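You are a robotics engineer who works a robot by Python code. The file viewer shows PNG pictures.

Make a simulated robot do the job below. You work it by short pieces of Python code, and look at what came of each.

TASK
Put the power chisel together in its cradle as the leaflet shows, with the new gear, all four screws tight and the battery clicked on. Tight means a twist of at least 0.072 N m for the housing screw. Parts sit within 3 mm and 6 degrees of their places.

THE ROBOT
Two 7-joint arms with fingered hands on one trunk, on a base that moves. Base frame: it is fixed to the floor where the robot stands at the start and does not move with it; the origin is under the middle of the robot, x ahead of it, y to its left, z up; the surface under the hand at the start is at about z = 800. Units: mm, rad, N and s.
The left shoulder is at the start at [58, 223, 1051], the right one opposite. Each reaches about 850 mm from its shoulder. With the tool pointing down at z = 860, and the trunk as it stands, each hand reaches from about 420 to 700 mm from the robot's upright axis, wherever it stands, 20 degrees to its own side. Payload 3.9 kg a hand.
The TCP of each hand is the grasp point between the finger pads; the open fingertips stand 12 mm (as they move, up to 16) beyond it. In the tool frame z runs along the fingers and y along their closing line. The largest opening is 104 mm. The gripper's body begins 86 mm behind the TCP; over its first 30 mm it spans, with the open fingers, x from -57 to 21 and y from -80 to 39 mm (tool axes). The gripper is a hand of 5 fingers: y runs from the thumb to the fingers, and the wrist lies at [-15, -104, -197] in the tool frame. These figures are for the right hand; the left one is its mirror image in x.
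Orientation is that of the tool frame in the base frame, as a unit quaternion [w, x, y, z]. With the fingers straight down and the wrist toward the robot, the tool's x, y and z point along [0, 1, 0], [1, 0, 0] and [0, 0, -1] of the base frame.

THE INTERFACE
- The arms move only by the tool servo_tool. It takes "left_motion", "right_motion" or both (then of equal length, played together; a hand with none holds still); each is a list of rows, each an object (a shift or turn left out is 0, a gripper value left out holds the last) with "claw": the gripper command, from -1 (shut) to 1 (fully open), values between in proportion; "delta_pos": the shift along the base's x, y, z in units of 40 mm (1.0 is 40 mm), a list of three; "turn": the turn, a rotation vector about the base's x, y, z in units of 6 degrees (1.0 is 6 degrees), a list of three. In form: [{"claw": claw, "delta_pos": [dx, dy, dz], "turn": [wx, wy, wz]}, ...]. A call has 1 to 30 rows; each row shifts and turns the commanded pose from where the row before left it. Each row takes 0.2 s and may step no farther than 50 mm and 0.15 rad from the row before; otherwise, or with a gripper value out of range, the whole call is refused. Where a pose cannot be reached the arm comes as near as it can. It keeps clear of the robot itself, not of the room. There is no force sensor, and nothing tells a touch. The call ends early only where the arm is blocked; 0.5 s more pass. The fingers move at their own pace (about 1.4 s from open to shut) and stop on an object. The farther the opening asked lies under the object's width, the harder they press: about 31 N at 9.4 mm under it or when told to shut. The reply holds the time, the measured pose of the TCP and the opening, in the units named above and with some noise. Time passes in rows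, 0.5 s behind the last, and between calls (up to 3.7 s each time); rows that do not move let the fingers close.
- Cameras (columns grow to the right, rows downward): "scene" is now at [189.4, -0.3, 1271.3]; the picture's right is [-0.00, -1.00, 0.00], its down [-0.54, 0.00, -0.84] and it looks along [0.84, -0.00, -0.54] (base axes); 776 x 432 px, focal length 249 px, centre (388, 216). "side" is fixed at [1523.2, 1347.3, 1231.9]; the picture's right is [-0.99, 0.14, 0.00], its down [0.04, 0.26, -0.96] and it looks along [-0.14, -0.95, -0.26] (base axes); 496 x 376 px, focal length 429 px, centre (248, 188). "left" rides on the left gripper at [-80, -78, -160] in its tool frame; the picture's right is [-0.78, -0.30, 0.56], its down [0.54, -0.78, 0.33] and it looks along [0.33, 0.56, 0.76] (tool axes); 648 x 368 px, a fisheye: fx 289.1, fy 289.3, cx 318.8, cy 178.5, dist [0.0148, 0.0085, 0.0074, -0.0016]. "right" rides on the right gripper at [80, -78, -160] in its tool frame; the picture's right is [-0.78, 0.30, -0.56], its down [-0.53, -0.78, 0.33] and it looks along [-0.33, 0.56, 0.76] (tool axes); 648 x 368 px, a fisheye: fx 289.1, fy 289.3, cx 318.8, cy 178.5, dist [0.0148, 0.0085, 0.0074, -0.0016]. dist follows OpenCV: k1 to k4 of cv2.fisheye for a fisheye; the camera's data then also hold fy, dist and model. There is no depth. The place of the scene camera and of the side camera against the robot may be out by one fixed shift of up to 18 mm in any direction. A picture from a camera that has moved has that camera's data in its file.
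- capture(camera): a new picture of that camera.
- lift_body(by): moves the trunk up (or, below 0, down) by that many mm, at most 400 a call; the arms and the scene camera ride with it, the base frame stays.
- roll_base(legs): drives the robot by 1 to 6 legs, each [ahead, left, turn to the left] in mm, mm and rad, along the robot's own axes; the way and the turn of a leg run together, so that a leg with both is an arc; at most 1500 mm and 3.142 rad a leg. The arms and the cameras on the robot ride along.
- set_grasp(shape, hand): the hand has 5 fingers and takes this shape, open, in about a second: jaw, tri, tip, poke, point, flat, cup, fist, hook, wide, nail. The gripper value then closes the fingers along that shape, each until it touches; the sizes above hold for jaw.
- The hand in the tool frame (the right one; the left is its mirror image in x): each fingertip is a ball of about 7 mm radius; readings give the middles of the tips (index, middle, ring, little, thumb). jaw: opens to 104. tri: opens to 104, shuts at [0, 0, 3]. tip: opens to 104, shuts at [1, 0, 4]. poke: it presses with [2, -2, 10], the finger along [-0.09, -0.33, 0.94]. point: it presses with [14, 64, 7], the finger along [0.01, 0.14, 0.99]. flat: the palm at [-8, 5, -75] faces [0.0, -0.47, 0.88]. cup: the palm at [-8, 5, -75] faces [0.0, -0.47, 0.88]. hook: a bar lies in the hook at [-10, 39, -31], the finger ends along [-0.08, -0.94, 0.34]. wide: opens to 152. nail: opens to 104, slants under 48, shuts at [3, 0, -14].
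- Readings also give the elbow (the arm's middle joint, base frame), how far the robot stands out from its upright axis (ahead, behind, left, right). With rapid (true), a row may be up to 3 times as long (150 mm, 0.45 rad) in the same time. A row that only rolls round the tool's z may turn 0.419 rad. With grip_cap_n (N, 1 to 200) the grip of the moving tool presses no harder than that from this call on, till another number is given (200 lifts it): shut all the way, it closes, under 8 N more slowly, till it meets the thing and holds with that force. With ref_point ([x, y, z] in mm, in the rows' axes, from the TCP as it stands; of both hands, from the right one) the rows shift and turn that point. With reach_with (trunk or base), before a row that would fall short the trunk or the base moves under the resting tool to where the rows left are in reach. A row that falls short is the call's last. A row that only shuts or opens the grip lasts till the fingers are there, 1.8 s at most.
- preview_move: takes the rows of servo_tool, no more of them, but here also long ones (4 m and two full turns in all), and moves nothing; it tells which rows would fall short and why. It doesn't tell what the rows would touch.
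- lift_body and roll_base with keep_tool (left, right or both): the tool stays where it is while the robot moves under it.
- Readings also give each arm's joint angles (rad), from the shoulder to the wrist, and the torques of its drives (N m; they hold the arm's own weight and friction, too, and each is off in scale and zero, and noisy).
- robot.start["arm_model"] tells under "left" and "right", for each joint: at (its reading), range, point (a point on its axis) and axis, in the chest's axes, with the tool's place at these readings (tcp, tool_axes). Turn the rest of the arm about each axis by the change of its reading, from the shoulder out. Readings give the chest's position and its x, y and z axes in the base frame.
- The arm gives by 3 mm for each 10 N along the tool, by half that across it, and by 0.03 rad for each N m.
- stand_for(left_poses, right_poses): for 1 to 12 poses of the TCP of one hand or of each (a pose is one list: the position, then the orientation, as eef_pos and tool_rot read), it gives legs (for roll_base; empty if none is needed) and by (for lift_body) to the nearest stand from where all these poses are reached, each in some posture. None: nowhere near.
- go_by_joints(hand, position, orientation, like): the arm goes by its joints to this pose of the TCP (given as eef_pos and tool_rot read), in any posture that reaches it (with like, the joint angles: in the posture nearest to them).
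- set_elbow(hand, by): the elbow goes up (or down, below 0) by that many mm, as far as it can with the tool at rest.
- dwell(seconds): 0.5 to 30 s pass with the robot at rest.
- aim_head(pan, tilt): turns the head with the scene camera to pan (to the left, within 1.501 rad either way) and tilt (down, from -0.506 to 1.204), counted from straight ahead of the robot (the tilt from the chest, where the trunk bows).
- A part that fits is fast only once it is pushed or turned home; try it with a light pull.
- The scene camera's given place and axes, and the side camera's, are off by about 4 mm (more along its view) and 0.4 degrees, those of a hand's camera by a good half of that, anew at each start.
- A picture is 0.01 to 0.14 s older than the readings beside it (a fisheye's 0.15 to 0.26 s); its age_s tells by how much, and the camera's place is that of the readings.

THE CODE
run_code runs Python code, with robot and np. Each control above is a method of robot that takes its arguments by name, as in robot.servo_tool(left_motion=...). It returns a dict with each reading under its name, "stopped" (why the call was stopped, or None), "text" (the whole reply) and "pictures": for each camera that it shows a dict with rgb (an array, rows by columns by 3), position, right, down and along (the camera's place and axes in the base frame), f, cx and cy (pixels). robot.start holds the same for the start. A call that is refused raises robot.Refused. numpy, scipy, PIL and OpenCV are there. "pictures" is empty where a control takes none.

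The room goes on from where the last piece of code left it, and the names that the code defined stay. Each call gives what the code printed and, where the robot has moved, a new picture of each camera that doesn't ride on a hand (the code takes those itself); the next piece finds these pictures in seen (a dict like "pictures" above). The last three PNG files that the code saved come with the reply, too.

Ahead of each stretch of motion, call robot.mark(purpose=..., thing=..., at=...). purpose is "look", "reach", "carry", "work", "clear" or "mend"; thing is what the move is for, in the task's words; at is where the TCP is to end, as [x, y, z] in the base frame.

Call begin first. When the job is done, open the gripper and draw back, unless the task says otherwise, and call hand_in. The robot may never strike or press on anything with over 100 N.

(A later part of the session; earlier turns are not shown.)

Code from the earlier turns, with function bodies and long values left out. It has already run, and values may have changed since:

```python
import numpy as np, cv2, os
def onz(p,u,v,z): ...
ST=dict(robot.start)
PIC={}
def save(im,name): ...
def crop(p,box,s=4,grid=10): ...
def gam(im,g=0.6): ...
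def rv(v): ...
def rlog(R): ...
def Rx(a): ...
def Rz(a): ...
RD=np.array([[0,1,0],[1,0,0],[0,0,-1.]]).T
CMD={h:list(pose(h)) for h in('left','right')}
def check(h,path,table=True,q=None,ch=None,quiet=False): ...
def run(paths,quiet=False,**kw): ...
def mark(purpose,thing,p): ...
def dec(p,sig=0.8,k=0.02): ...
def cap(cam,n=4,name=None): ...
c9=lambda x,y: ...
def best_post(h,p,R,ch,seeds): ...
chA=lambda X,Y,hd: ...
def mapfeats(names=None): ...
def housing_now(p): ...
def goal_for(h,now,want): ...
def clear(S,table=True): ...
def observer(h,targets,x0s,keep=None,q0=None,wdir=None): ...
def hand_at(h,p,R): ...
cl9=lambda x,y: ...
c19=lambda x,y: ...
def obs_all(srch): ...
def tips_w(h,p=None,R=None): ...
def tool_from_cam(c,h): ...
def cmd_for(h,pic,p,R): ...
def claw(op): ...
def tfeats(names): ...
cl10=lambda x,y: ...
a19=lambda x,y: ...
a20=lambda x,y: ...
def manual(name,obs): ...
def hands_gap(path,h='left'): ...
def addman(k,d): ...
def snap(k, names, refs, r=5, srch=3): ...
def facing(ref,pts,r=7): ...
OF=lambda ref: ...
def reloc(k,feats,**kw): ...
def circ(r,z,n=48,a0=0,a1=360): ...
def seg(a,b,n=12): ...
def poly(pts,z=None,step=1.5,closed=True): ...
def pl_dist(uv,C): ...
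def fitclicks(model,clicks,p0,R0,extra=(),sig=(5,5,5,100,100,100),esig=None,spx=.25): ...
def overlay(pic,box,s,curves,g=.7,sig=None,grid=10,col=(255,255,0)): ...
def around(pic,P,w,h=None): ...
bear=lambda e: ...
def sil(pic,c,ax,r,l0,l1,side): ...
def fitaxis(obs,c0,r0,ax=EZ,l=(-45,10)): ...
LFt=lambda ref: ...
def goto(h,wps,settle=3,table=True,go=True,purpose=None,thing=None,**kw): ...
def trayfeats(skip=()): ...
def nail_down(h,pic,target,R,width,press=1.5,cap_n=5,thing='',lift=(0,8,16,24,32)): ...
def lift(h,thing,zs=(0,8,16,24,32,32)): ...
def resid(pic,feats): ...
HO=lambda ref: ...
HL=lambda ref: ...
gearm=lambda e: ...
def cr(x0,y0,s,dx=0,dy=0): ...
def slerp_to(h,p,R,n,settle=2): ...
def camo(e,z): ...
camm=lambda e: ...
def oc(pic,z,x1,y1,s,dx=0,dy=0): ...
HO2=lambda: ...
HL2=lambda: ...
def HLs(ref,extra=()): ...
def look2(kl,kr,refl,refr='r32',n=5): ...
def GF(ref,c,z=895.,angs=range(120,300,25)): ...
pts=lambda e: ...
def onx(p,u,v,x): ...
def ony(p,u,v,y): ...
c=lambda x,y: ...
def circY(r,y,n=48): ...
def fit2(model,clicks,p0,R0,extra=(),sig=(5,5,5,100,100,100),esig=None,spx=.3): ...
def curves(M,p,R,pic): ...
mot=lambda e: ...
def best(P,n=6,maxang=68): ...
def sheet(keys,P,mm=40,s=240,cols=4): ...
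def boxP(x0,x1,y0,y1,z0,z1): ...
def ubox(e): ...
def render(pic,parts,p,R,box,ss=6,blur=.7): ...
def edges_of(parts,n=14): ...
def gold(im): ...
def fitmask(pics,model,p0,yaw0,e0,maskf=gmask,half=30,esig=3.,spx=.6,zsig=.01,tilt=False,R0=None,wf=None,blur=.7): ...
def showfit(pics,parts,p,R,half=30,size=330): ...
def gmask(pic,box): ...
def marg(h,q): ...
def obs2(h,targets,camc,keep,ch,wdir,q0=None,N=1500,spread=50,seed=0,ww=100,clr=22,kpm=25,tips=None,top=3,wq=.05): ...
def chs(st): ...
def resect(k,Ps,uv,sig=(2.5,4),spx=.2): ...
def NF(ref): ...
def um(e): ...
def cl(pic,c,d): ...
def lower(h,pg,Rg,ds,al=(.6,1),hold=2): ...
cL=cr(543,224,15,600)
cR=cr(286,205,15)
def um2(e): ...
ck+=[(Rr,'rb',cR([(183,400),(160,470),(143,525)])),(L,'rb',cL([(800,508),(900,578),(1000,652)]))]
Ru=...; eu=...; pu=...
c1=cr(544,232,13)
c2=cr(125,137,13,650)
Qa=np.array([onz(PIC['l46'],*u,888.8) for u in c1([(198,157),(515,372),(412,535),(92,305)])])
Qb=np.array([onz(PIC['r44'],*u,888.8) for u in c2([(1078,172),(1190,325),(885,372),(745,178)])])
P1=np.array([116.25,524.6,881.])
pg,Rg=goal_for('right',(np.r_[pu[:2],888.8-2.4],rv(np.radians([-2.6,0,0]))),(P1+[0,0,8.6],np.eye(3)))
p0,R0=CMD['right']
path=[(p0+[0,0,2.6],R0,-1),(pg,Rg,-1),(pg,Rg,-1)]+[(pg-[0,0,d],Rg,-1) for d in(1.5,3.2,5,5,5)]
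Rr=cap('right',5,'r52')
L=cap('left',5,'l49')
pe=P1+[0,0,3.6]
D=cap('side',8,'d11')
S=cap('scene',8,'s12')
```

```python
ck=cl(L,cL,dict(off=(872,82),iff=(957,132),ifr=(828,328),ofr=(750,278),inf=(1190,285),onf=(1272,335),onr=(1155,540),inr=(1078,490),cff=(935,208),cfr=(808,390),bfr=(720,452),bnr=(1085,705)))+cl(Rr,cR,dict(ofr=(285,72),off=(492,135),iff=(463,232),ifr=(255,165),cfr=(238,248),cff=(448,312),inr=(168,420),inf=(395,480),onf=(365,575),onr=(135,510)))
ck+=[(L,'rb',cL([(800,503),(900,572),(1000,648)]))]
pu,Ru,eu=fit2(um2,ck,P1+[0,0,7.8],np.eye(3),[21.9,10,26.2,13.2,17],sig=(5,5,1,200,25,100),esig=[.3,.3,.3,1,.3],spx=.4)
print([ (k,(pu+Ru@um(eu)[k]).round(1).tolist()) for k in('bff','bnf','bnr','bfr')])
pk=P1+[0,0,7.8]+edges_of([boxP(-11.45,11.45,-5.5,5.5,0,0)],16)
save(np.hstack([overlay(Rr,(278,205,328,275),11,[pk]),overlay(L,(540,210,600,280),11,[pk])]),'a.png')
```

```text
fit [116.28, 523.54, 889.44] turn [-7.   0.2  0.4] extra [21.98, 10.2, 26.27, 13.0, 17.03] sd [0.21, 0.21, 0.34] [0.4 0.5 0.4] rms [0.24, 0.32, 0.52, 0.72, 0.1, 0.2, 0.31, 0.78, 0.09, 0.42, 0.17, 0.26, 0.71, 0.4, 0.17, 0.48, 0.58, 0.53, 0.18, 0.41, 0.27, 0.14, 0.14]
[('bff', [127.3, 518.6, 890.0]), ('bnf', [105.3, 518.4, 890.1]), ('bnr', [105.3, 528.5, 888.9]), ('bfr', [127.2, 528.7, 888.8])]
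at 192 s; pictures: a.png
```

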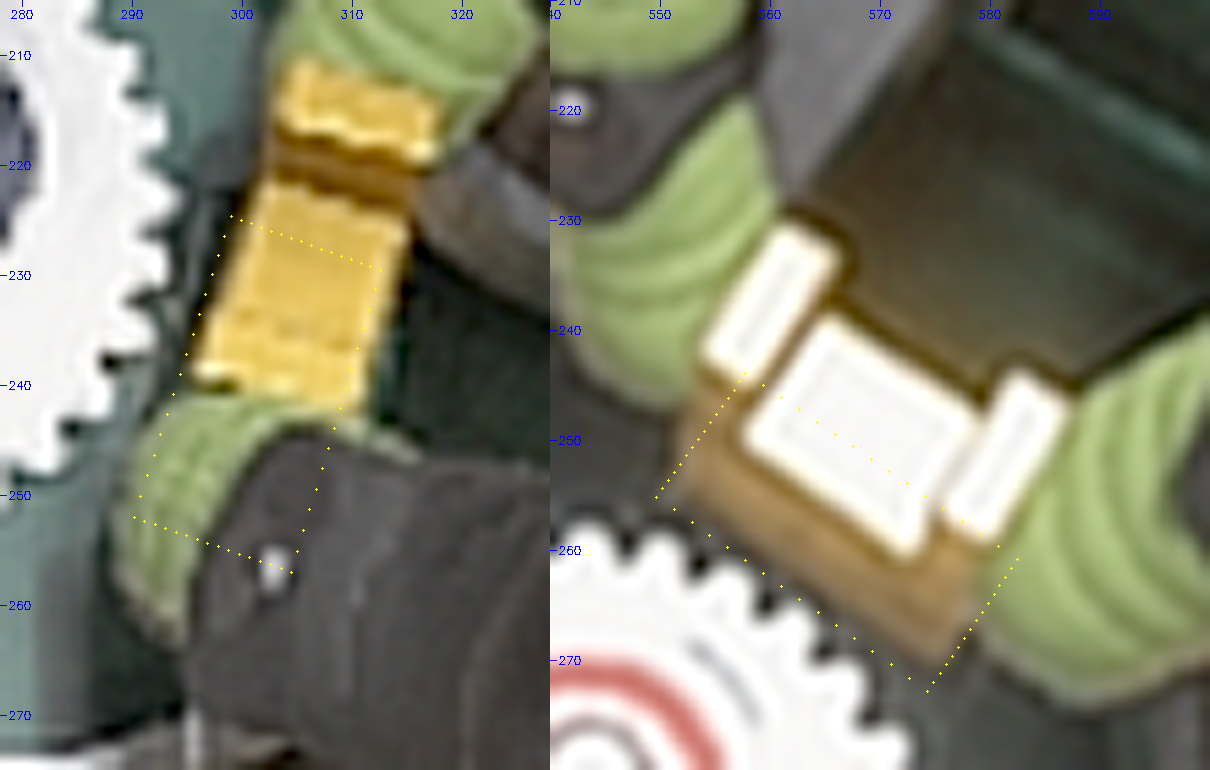

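```python
p0,R0=CMD['right']; pg=p0+[0,2.4,4.2]; Rg=Rx(2)@R0
mark('mend','bushing',pg)
run({'right':[(p0+[0,1.4,2.6],R0,-1),(pg,Rg,-1),(pg,Rg,-1),(pg,Rg,-1)]}); print(ST['right_fingertips'])
Rr=cap('right',5,'r53'); L=cap('left',5,'l50')
reloc('l50',NF('l48'),srch=(4,2),sig=(2.5,4),spx=.1); reloc('r53',NF('r51'),srch=(4,2),sig=(2.5,4),spx=.1)
print(tool_from_cam(Rr,'right')[0]-tool_from_cam(PIC['r52'],'right')[0])
save(np.hstack([gam(crop(dec(Rr,.8),(286,205,326,255),15,10),.7),gam(crop(dec(L,1.),(543,224,593,274),15,10),.6)]),'a.png')
```

```text
right at [117.  525.5 913.5] rot [21.9 -1.  -2.5] err [1.6 1.6 1.4] [-0.23, -0.17, 0.12] open 17.0 q [  56.   20.  -75.  111. -147.   68. -107.] elbow [-153.  192. 1038.] t 193.2
[[2.9, 14.1, 4.2], [-8.5, -2.0, -59.0], [-24.6, -5.2, -66.6], [-37.3, -5.5, -70.8], [0.8, -17.4, 1.7]]
localize 14 of 16 med 0.09 max 1.76 shift [-1.7 -2.2 -0. ] mrad [3.9 1.7 5.6]
localize 13 of 16 med 0.14 max 1.28 shift [ 0.9 -1.2  1. ] mrad [-4.5  2.5 -0.7]
[-0.1  0.3  0.9]
at 193 s; pictures: scene, side, a.png
```

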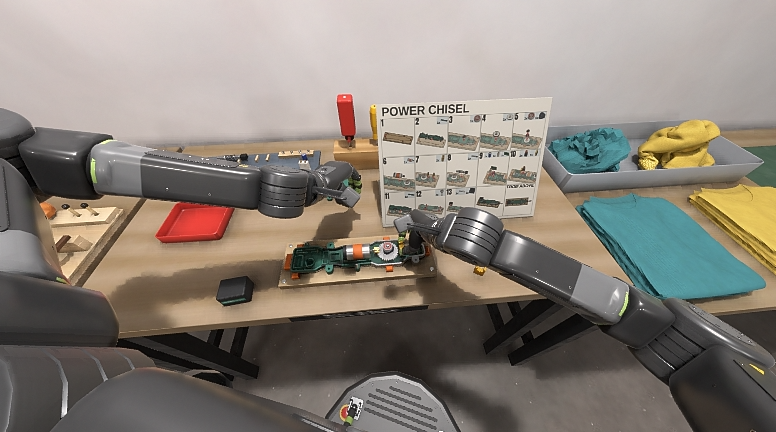

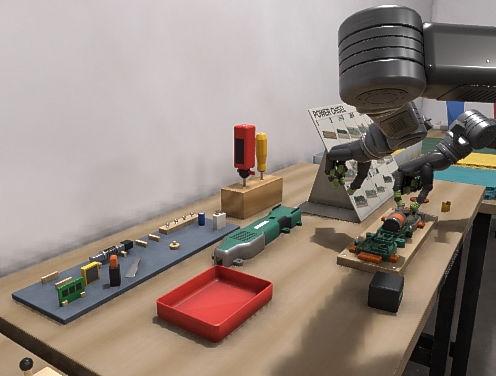

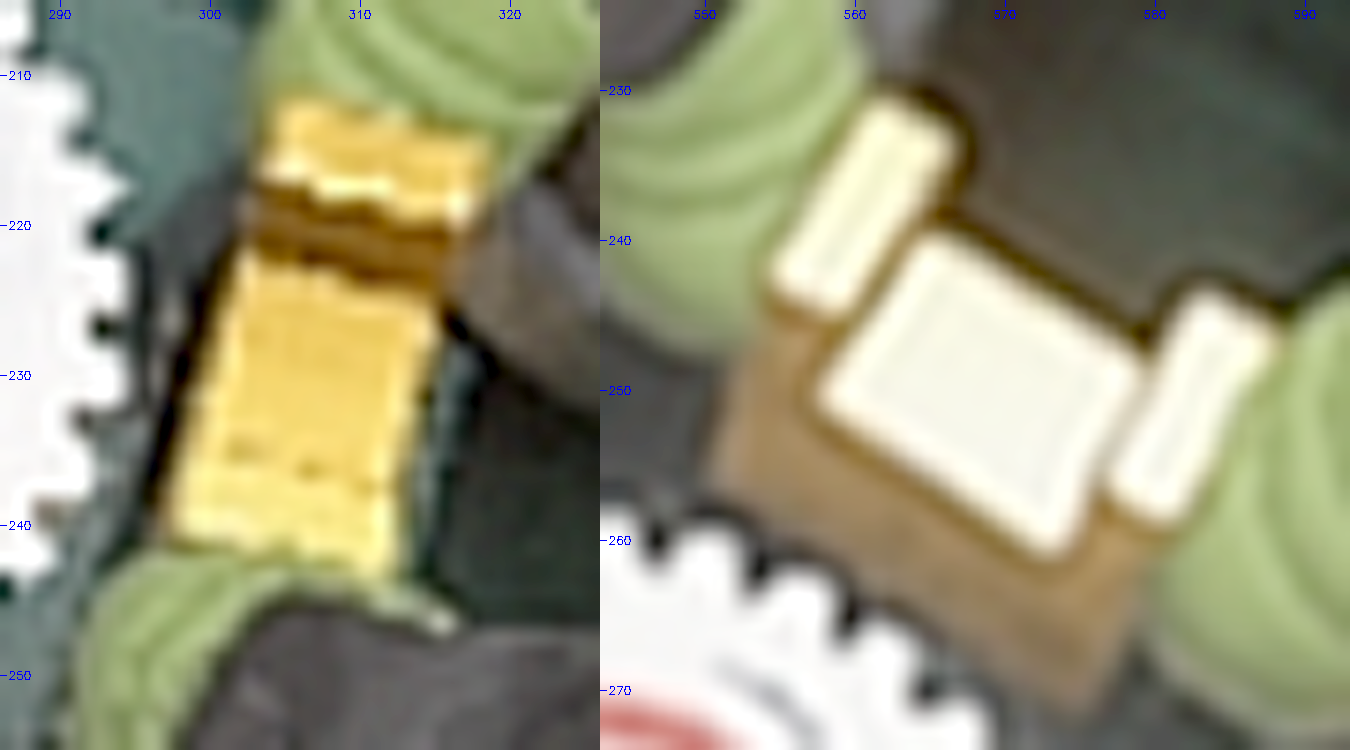

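```python
ck=cl(L,cL,dict(off=(877,85),iff=(965,133),ifr=(840,328),ofr=(757,282),inf=(1198,280),onf=(1285,328),onr=(1172,535),inr=(1095,487),cff=(925,222),cfr=(805,403),bfr=(700,482),bnr=(1085,722)))+cl(Rr,cR,dict(ofr=(283,88),off=(495,140),iff=(470,232),ifr=(258,178),cfr=(238,258),cff=(448,312),inr=(188,445),inf=(410,497),onf=(388,588),onr=(165,535)))
ck+=[(L,'rb',cL([(800,545),(900,607),(1000,672)]))]
pu,Ru,eu=fit2(um2,ck,P1+[0,0,7.8],np.eye(3),[21.9,10,26.2,13.2,17],sig=(5,5,1,200,25,100),esig=[.3,.3,.3,1,.3],spx=.4)
print([ (k,(pu+Ru@um(eu)[k]).round(1).tolist()) for k in('bff','bnf','bnr','bfr')])
save(np.hstack([overlay(Rr,(278,205,328,275),11,[pk]),overlay(L,(540,210,600,280),11,[pk])]),'a.png')
```

```text
fit [116.65, 524.58, 889.1] turn [-3.4 -0.6  3.1] extra [22.04, 10.2, 26.33, 13.25, 16.97] sd [0.24, 0.21, 0.34] [0.5 0.6 0.4] rms [0.41, 0.69, 0.38, 0.55, 0.16, 0.12, 0.35, 0.64, 0.16, 0.52, 0.28, 0.49, 0.48, 0.46, 0.15, 0.3, 0.52, 0.47, 0.2, 0.26, 0.32, 0.2, 0.1]
[('bff', [127.9, 520.1, 889.5]), ('bnf', [105.9, 518.9, 889.3]), ('bnr', [105.4, 529.1, 888.7]), ('bfr', [127.4, 530.3, 888.9])]
at 193 s; pictures: a.png
```

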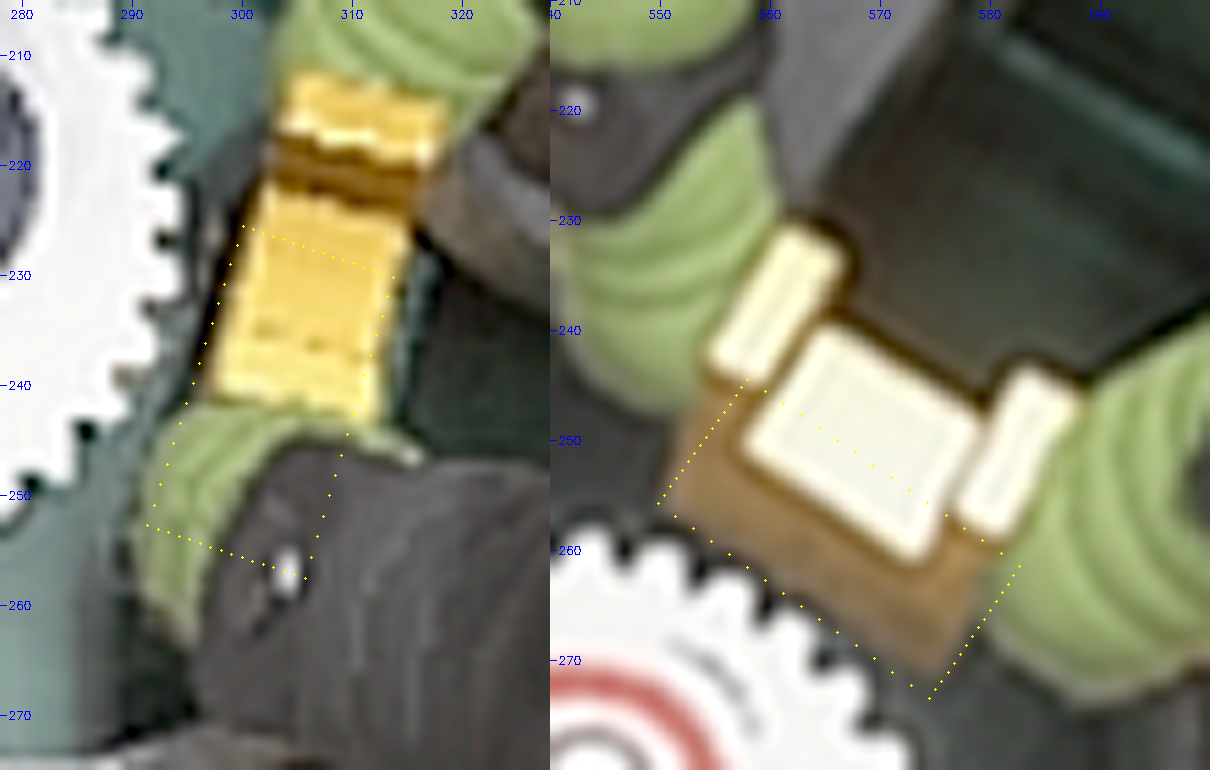

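```python
p0,R0=CMD['right']; pg=p0+[-.35,.3,.3]; Rg=Rz(-3)@R0
mark('carry','bushing',pg-[0,0,8.6])
run({'right':[(pg,Rg,-1),(pg,Rg,-1)]+[(pg-[0,0,d],Rg,-1) for d in(1,2,3.2,3.2,3.2)]}); print(ST['right_fingertips'])
Rr=cap('right',5,'r54'); L=cap('left',5,'l51')
reloc('l51',NF('l48'),srch=(4,2),sig=(2.5,4),spx=.1); reloc('r54',NF('r51'),srch=(4,2),sig=(2.5,4),spx=.1)
print(tool_from_cam(Rr,'right')[0]-tool_from_cam(PIC['r53'],'right')[0])
pe=P1+[0,0,5.2]
save(np.hstack([overlay(Rr,(278,205,328,275),11,[pe+edges_of(ubox(eu),8)]),overlay(L,(540,210,600,280),11,[pe+edges_of(ubox(eu),8)])]),'a.png')
```

```text
right at [115.6 525.5 910.5] rot [22.1 -1.5 -5.5] err [0.6 1.3 1.3] [-0.0, -0.04, 0.05] open 16.8 q [  55.   19.  -75.  111. -149.   70. -104.] elbow [-156.  194. 1029.] t 194.7
[[2.9, 14.1, 4.2], [-8.5, -2.0, -59.0], [-24.6, -5.2, -66.6], [-37.3, -5.5, -70.8], [1.7, -17.2, 3.3]]
localize 14 of 16 med 0.07 max 2.22 shift [-1.8 -1.2  0.2] mrad [-0.3  1.3  5.7]
localize 12 of 16 med 0.12 max 0.88 shift [ 0.9 -1.1  1.7] mrad [-1.7  1.3  1. ]
[ 0.2  1.7 -1.2]
at 195 s; pictures: scene, side, a.png
```

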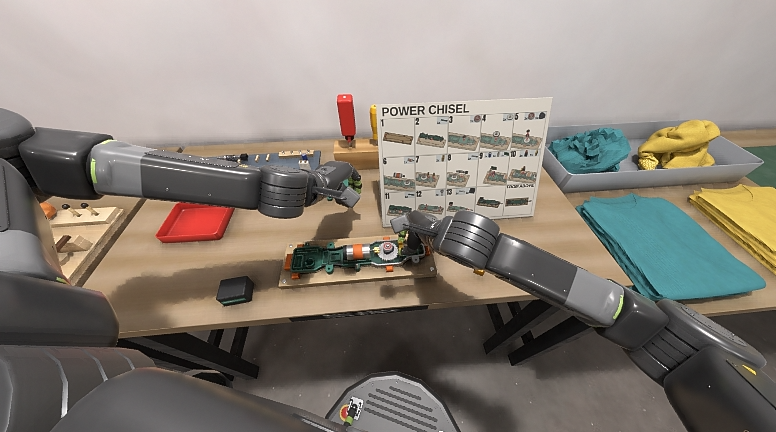

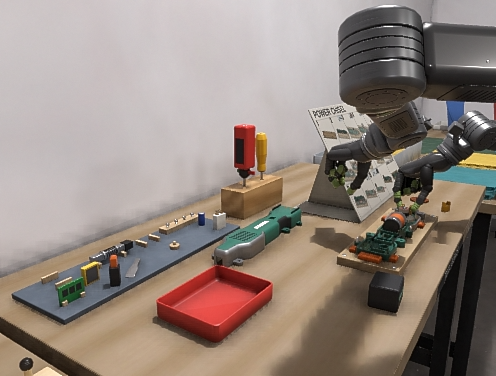

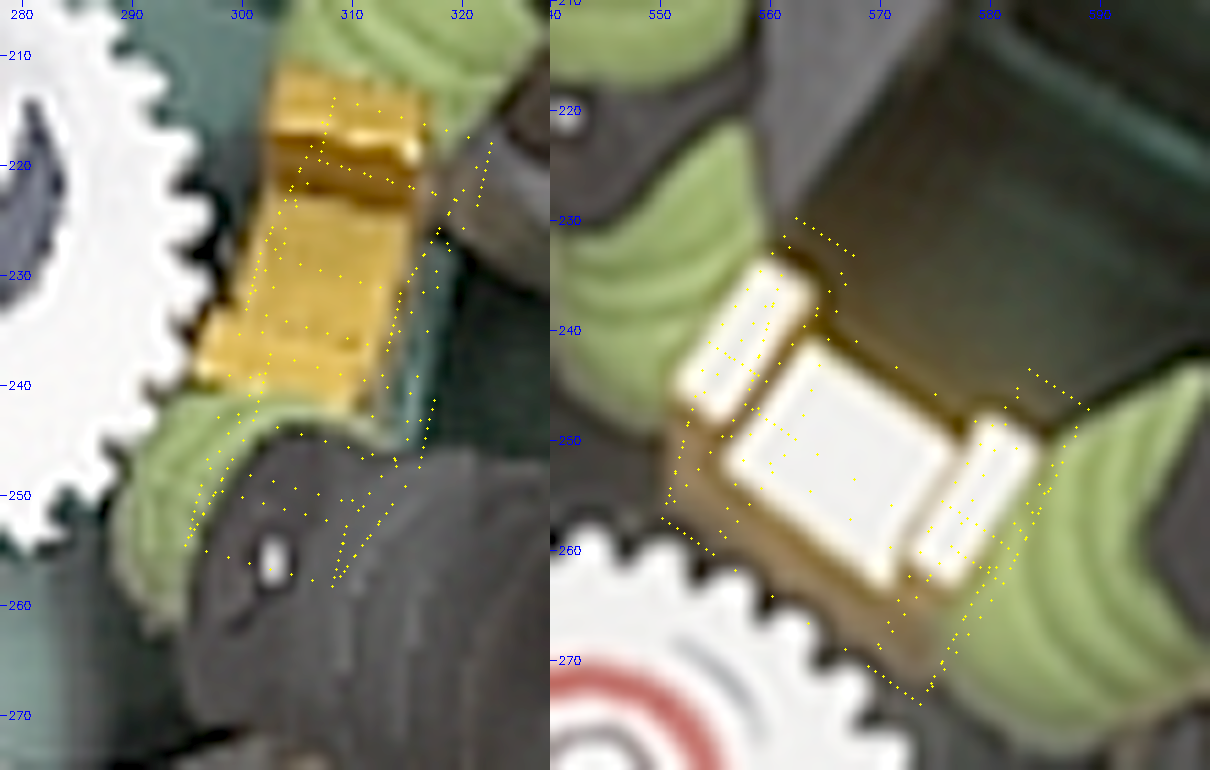

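```python
save(np.hstack([gam(crop(dec(Rr,.8),(286,205,326,255),15,10),.7),gam(crop(dec(L,1.),(543,224,593,274),15,10),.6)]),'a.png')
S=cap('scene',8,'s12'); save(gam(crop(S,around(S,[116,524,905],20),20,10),.7),'c.png')
```

```text
at 195 s; pictures: a.png, c.png
```

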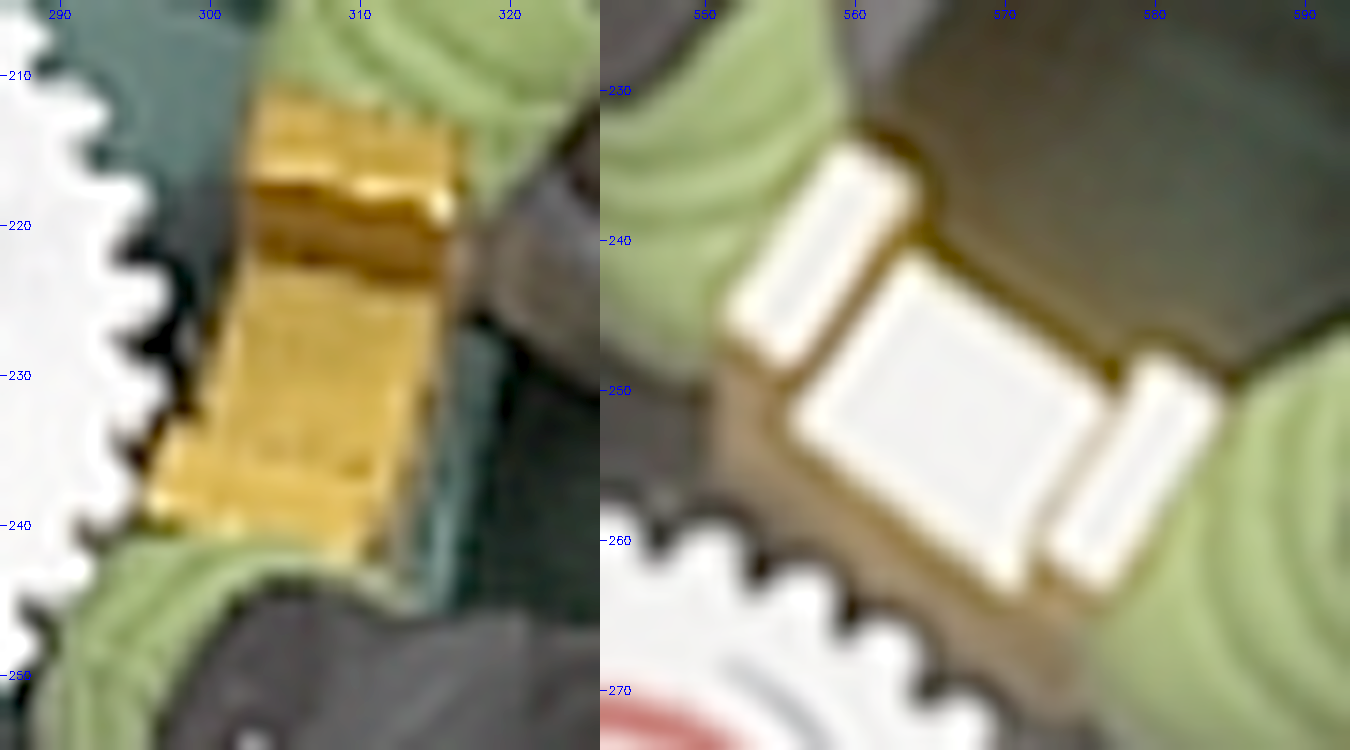

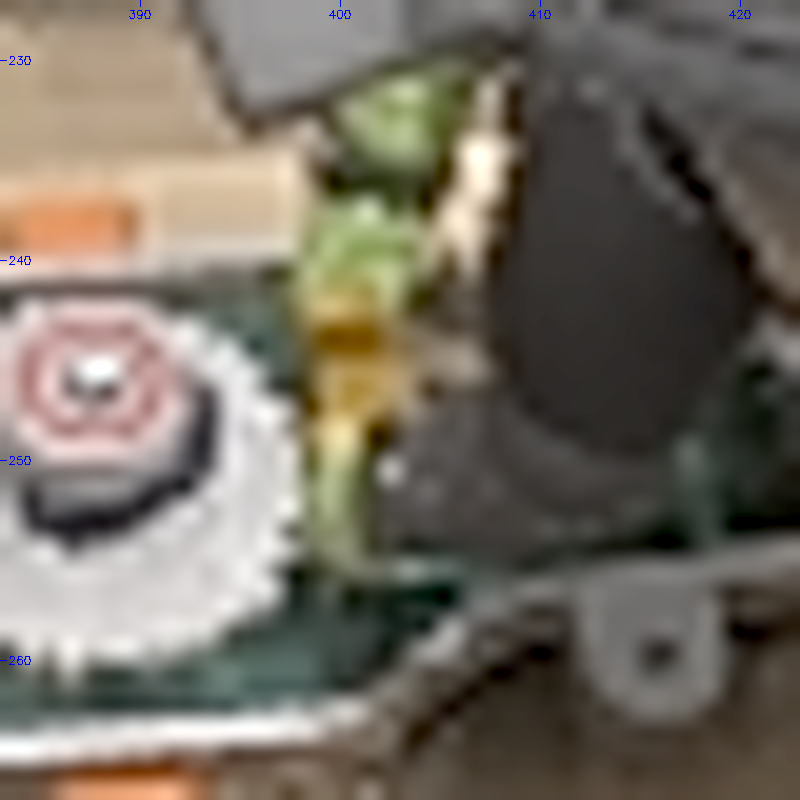

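```python
def um3(e):
    d=um2(e); d['fb']=np.linspace(d['bff']+[3,0,0],d['bnf']-[3,0,0],5); return d
ck=cl(L,cL,dict(off=(843,128),iff=(927,180),ifr=(792,372),ofr=(713,322),inf=(1148,342),onf=(1235,392),onr=(1112,603),inr=(1035,552),cff=(908,243),cfr=(780,422),bnr=(1070,725)))+cl(Rr,cR,dict(ofr=(262,80),off=(472,122),iff=(452,222),ifr=(243,178),cfr=(238,265),cff=(440,300),inr=(168,418),inf=(388,470),onf=(360,570),onr=(135,520)))
ck+=[(Rr,'fb',cR([(458,350),(436,450),(412,545)]))]
pu,Ru,eu=fit2(um3,ck,P1+[0,0,7.8],np.eye(3),[21.9,10,26.2,13.2,17],sig=(5,5,2,300,25,100),esig=[.3,.3,.3,1,.3],spx=.4)
print([ (k,(pu+Ru@um(eu)[k]).round(1).tolist()) for k in('bff','bnf','bnr','bfr')])
save(np.hstack([overlay(Rr,(278,205,328,275),11,[pk]),overlay(L,(540,210,600,280),11,[pk])]),'a.png')
print([onz(Rr,*u,888.8).round(1).tolist() for u in cR([(485,370),(460,470),(440,560)])])
```

```text
fit [116.66, 524.02, 888.94] turn [-11.3   0.4  -0.7] extra [22.02, 10.01, 26.19, 12.82, 17.06] sd [0.27, 0.17, 0.36] [0.4 0.6 0.4] rms [0.33, 0.39, 0.24, 0.57, 0.28, 0.21, 0.59, 1.14, 0.26, 0.54, 0.27, 0.41, 0.39, 0.22, 0.63, 0.25, 0.34, 0.56, 0.32, 0.11, 0.1, 0.07]
[('bff', [127.6, 519.0, 889.8]), ('bnf', [105.6, 519.3, 890.0]), ('bnr', [105.7, 529.1, 888.0]), ('bfr', [127.7, 528.8, 887.9])]
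[[128.6, 517.3, 888.8], [122.9, 517.4, 888.8], [118.0, 517.4, 888.8]]
at 195 s; pictures: a.png
```

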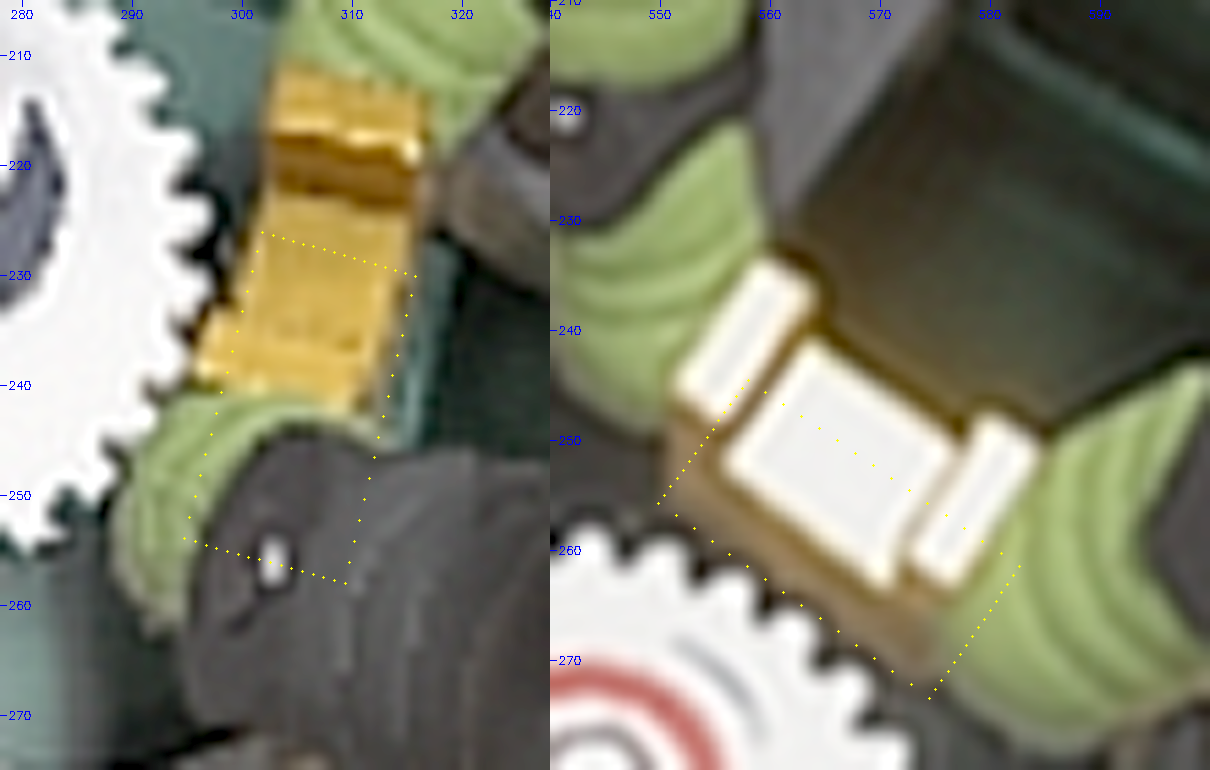

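```python
pg,Rg=goal_for('right',(np.r_[pu[:2]-[0,.4],888.9-1.2],Ru),(np.array([116.4,524.9,891.3]),Rx(-1.5))); print(pg-CMD['right'][0],np.degrees(rlog(Rg@RD.T)))
p0,R0=CMD['right']; mark('mend','bushing',pg)
path=[(p0+[0,0,2.5],R0,-1),((p0+pg)/2+[0,0,1.5],rv(.5*rlog(Rg@R0.T))@R0,-1),(pg,Rg,-1)]; path+=[path[-1]]*3; check('right',path)
run({'right':path}); print(ST['right_fingertips'])
Rr=cap('right',5,'r55'); L=cap('left',5,'l52')
reloc('l52',NF('l48'),srch=(4,2),sig=(2.5,4),spx=.1); reloc('r55',NF('r51'),srch=(4,2),sig=(2.5,4),spx=.1)
save(np.hstack([gam(crop(dec(Rr,.8),(286,205,326,255),15,10),.7),gam(crop(dec(L,1.),(543,224,593,274),15,10),.6)]),'a.png')
```

```text
[-0.4 -2.4  3.4] [31.9 -1.3 -5. ]
right 6 rows; ik err 0.0 q [  51.   24.  -72.  111. -145.   59. -105.] {'cradle': (9.0, 0, 0), 'table': (41.0, 0, 0)}
right at [115.6 523.3 912.4] rot [32.1 -1.3 -5. ] err [ 0.9  1.5 -0.1] [0.19, -0.02, -0.07] open 16.9 q [  51.   24.  -72.  112. -145.   59. -104.] elbow [-183.  174. 1024.] t 196.0
[[2.9, 14.1, 4.2], [-8.5, -2.0, -59.0], [-24.6, -5.2, -66.6], [-37.3, -5.5, -70.8], [4.9, -15.8, 1.3]]
localize 12 of 16 med 0.18 max 1.19 shift [-1.8 -1.2  0.2] mrad [-1.7  2.3  6.4]
localize 12 of 16 med 0.37 max 1.78 shift [ 1.4 -0.7  1.9] mrad [-4.1 -1.4  8.2]
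at 196 s; pictures: scene, side, a.png
```

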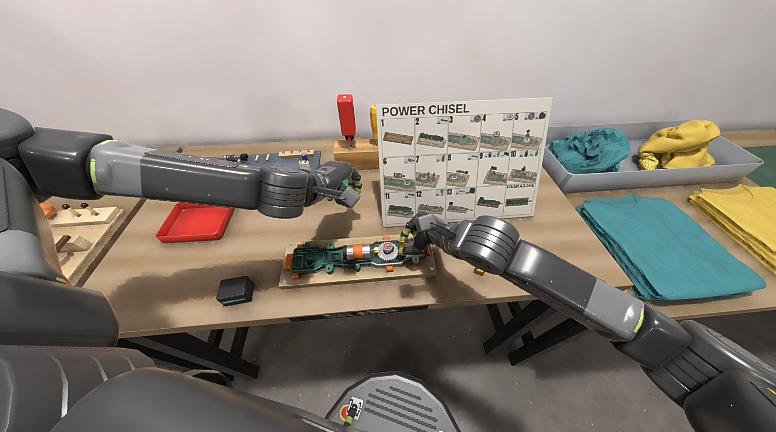

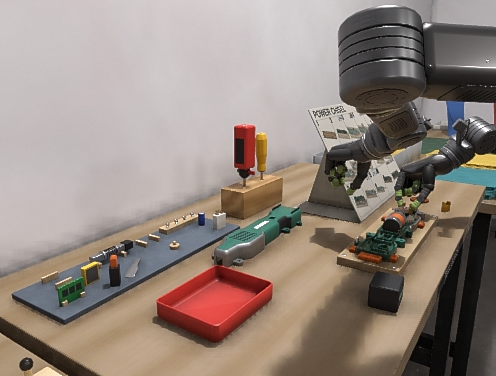

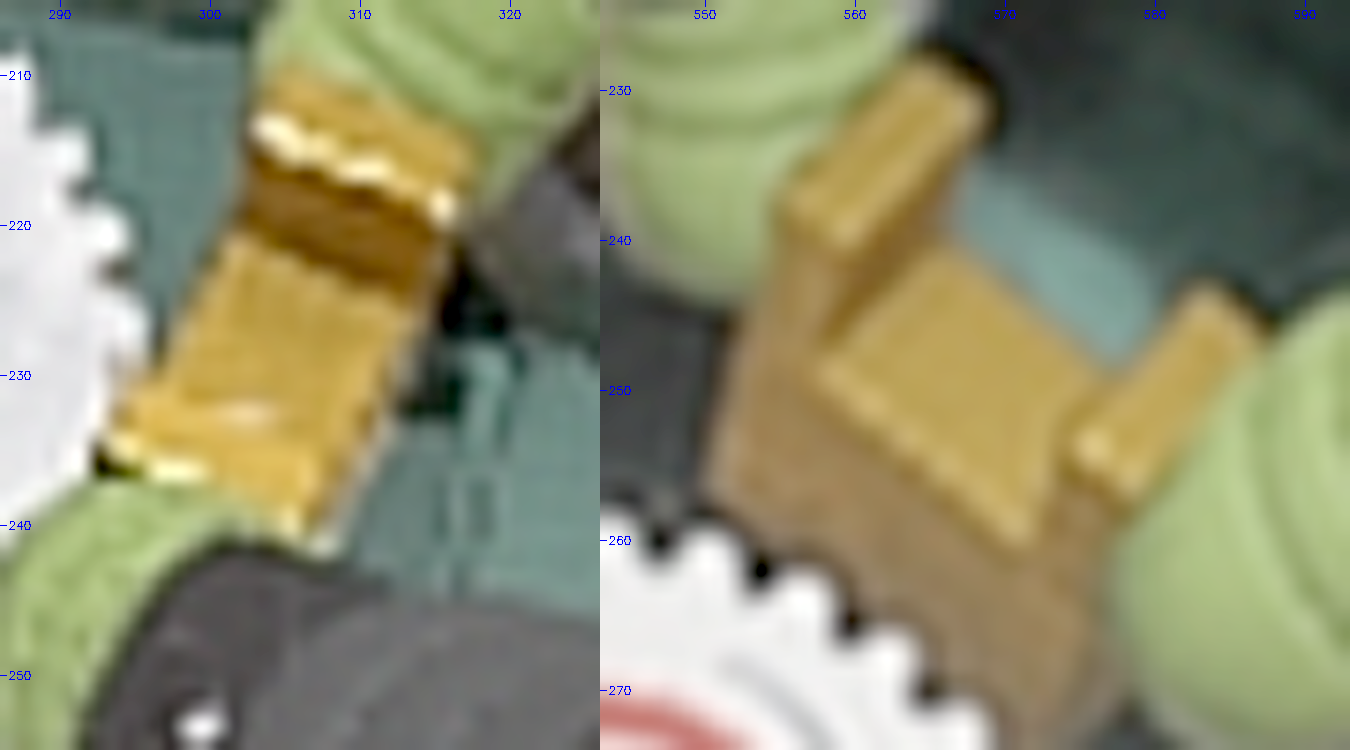

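```python
save(np.hstack([gam(crop(dec(Rr,.8),(250,170,370,310),5,20),.6),gam(crop(dec(L,1.),(508,170,648,310),5,20),.6)]),'a.png')
D=cap('side',8,'d11'); save(gam(crop(D,around(D,[100,510,905],32),13,10),.7),'b.png')
S=cap('scene',8,'s12'); save(gam(crop(S,around(S,[116,514,905],30),14,10),.7),'c.png')
```

```text
at 196 s; pictures: a.png, b.png, c.png
```

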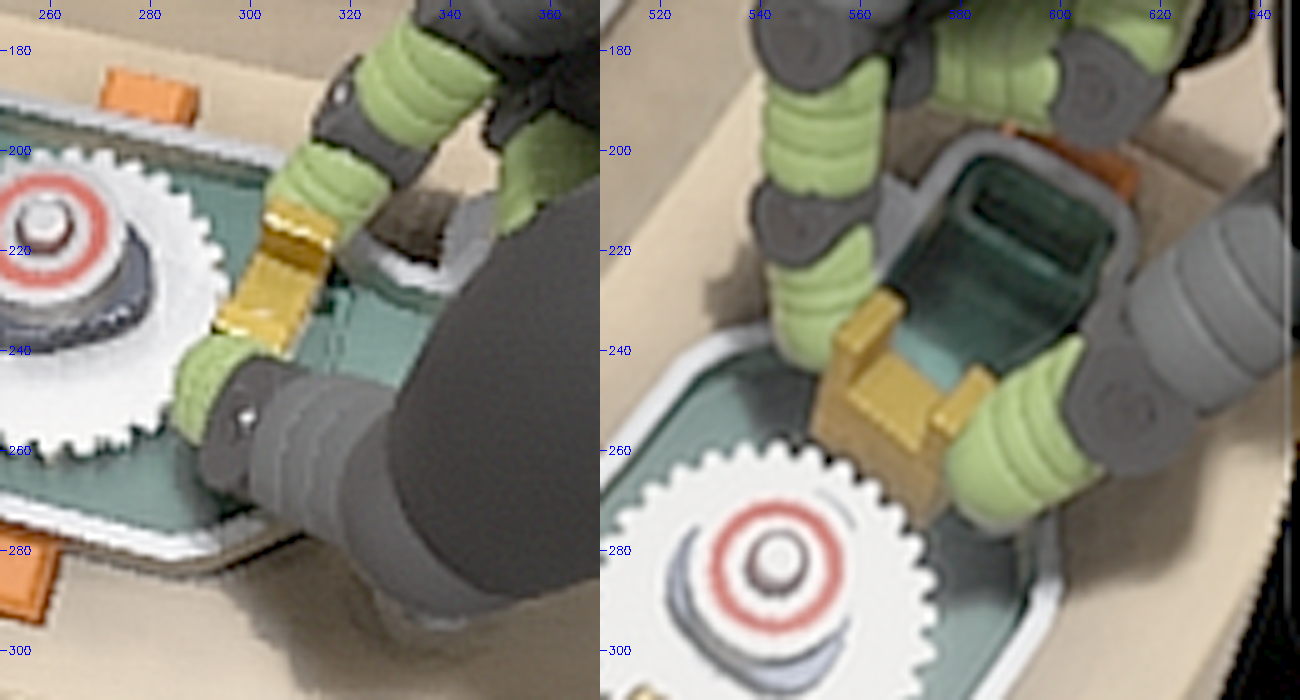

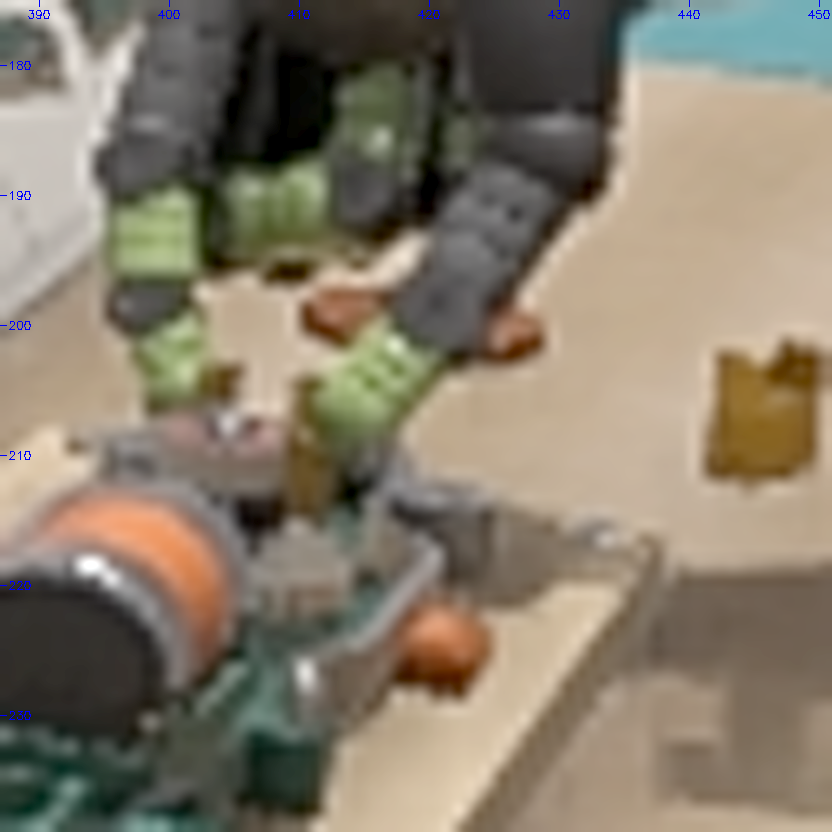

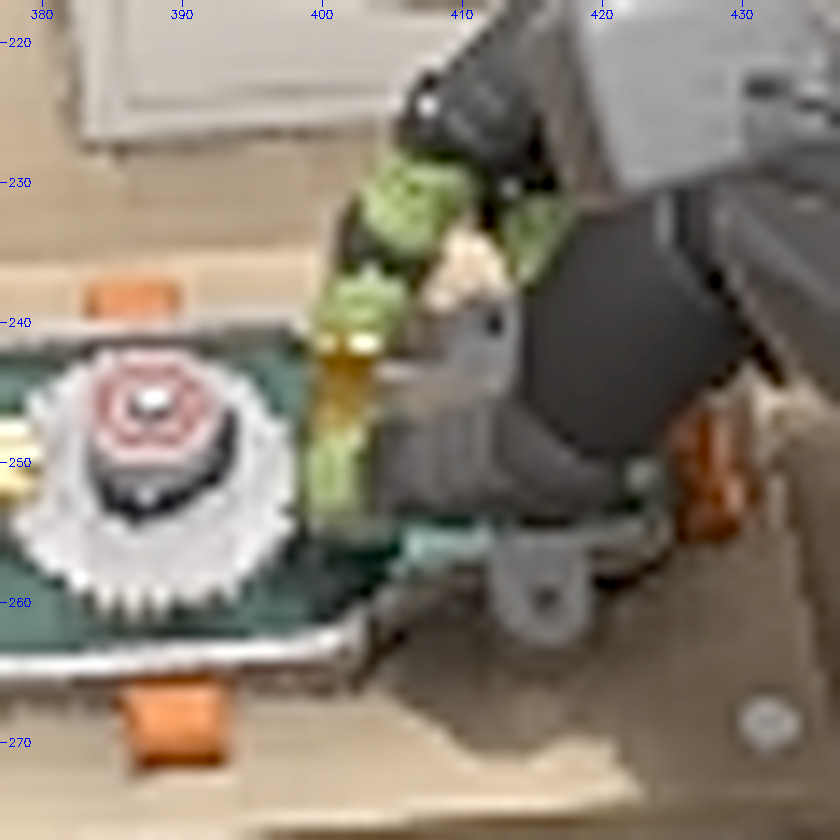

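```python
ck=cl(L,cL,dict(off=(928,45),iff=(1000,103),ifr=(842,262),ofr=(772,205),inf=(1205,272),onf=(1275,335),onr=(1135,505),inr=(1065,445),cff=(940,240),cfr=(808,378),bfr=(700,498)))+cl(Rr,cR,dict(ofr=(283,52),off=(482,148),iff=(445,232),ifr=(243,135),cfr=(232,228),cff=(420,318),inr=(128,382),inf=(330,465),onf=(295,545),onr=(95,455)))
ck+=[(Rr,'fb',cR([(432,330),(390,435),(342,540)]))]
pu,Ru,eu=fit2(um3,ck,P1+[0,0,9.8],np.eye(3),[21.9,10,26.2,13.2,17],sig=(5,5,2,300,100,300),esig=[.3,.3,.3,1,.3],spx=.4)
print([ (k,(pu+Ru@um(eu)[k]).round(1).tolist()) for k in('bff','bnf','bnr','bfr')])
save(np.hstack([overlay(Rr,(278,205,328,275),11,[pk]),overlay(L,(540,210,600,280),11,[pk])]),'a.png')
print([onz(Rr,*u,888.8).round(1).tolist() for u in cR([(490,380),(478,470),(470,560)])])
```

```text
fit [115.93, 528.24, 891.82] turn [ 4.3  2.3 -8.2] extra [21.53, 10.1, 26.54, 13.05, 16.71] sd [0.32, 0.22, 0.38] [0.5 0.8 0.6] rms [0.7, 0.79, 0.68, 0.78, 0.52, 0.44, 0.23, 0.44, 0.96, 0.7, 0.7, 0.81, 0.14, 0.35, 0.37, 0.87, 0.17, 0.21, 0.5, 0.5, 0.49, 0.71]
[('bff', [125.9, 521.7, 891.0]), ('bnf', [104.6, 524.8, 892.0]), ('bnr', [106.0, 534.7, 892.7]), ('bfr', [127.3, 531.7, 891.7])]
[[128.7, 517.8, 888.8], [123.7, 517.3, 888.8], [118.8, 516.6, 888.8]]
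at 196 s; pictures: a.png
```

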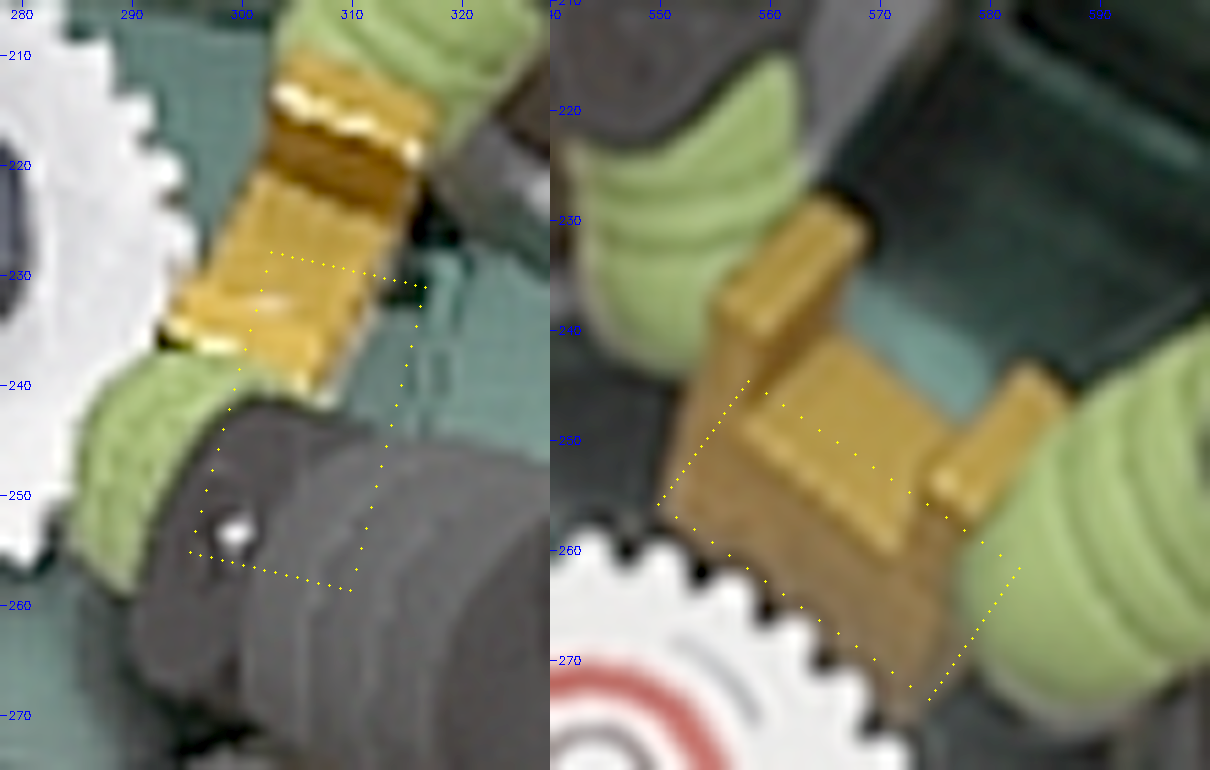

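```python
pg,Rg=goal_for('right',(pu,rv(np.radians([4.3,1,-8.2]))),(np.array([116.3,525.2,891.3]),np.eye(3))); print(pg-CMD['right'][0],np.degrees(rlog(Rg@RD.T)))
mark('mend','bushing',pg)
run({'right':slerp_to('right',pg,Rg,3,3)},grip_cap_n=9); print(ST['right_fingertips'])
Rr=cap('right',5,'r56'); L=cap('left',5,'l53')
reloc('l53',NF('l48'),srch=(4,2),sig=(2.5,4),spx=.1); reloc('r56',NF('r51'),srch=(4,2),sig=(2.5,4),spx=.1)
save(np.hstack([gam(crop(dec(Rr,.8),(286,205,326,255),15,10),.7),gam(crop(dec(L,1.),(543,224,593,274),15,10),.6)]),'a.png')
```

```text
[ 0.8 -1.6 -0.1] [27.6 -0.1  3.3]
right at [115.9 522.2 912.2] rot [27.7 -0.1  3.3] err [ 0.5  2.  -0.2] [0.04, 0.0, -0.01] open 18.0 q [  56.   24.  -74.  109. -139.   57. -114.] elbow [-168.  171. 1036.] t 197.3
[[0.1, 15.1, 4.3], [-8.5, -2.0, -59.0], [-24.6, -5.2, -66.6], [-37.3, -5.5, -70.8], [2.7, -16.8, 3.4]]
localize 11 of 16 med 0.16 max 1.52 shift [-1.6 -1.3  0. ] mrad [-0.4  1.8  5.2]
localize 12 of 16 med 0.37 max 1.98 shift [ 0.1 -2.8  0.3] mrad [-2.1 -1.1  6.8]
at 197 s; pictures: scene, side, a.png
```

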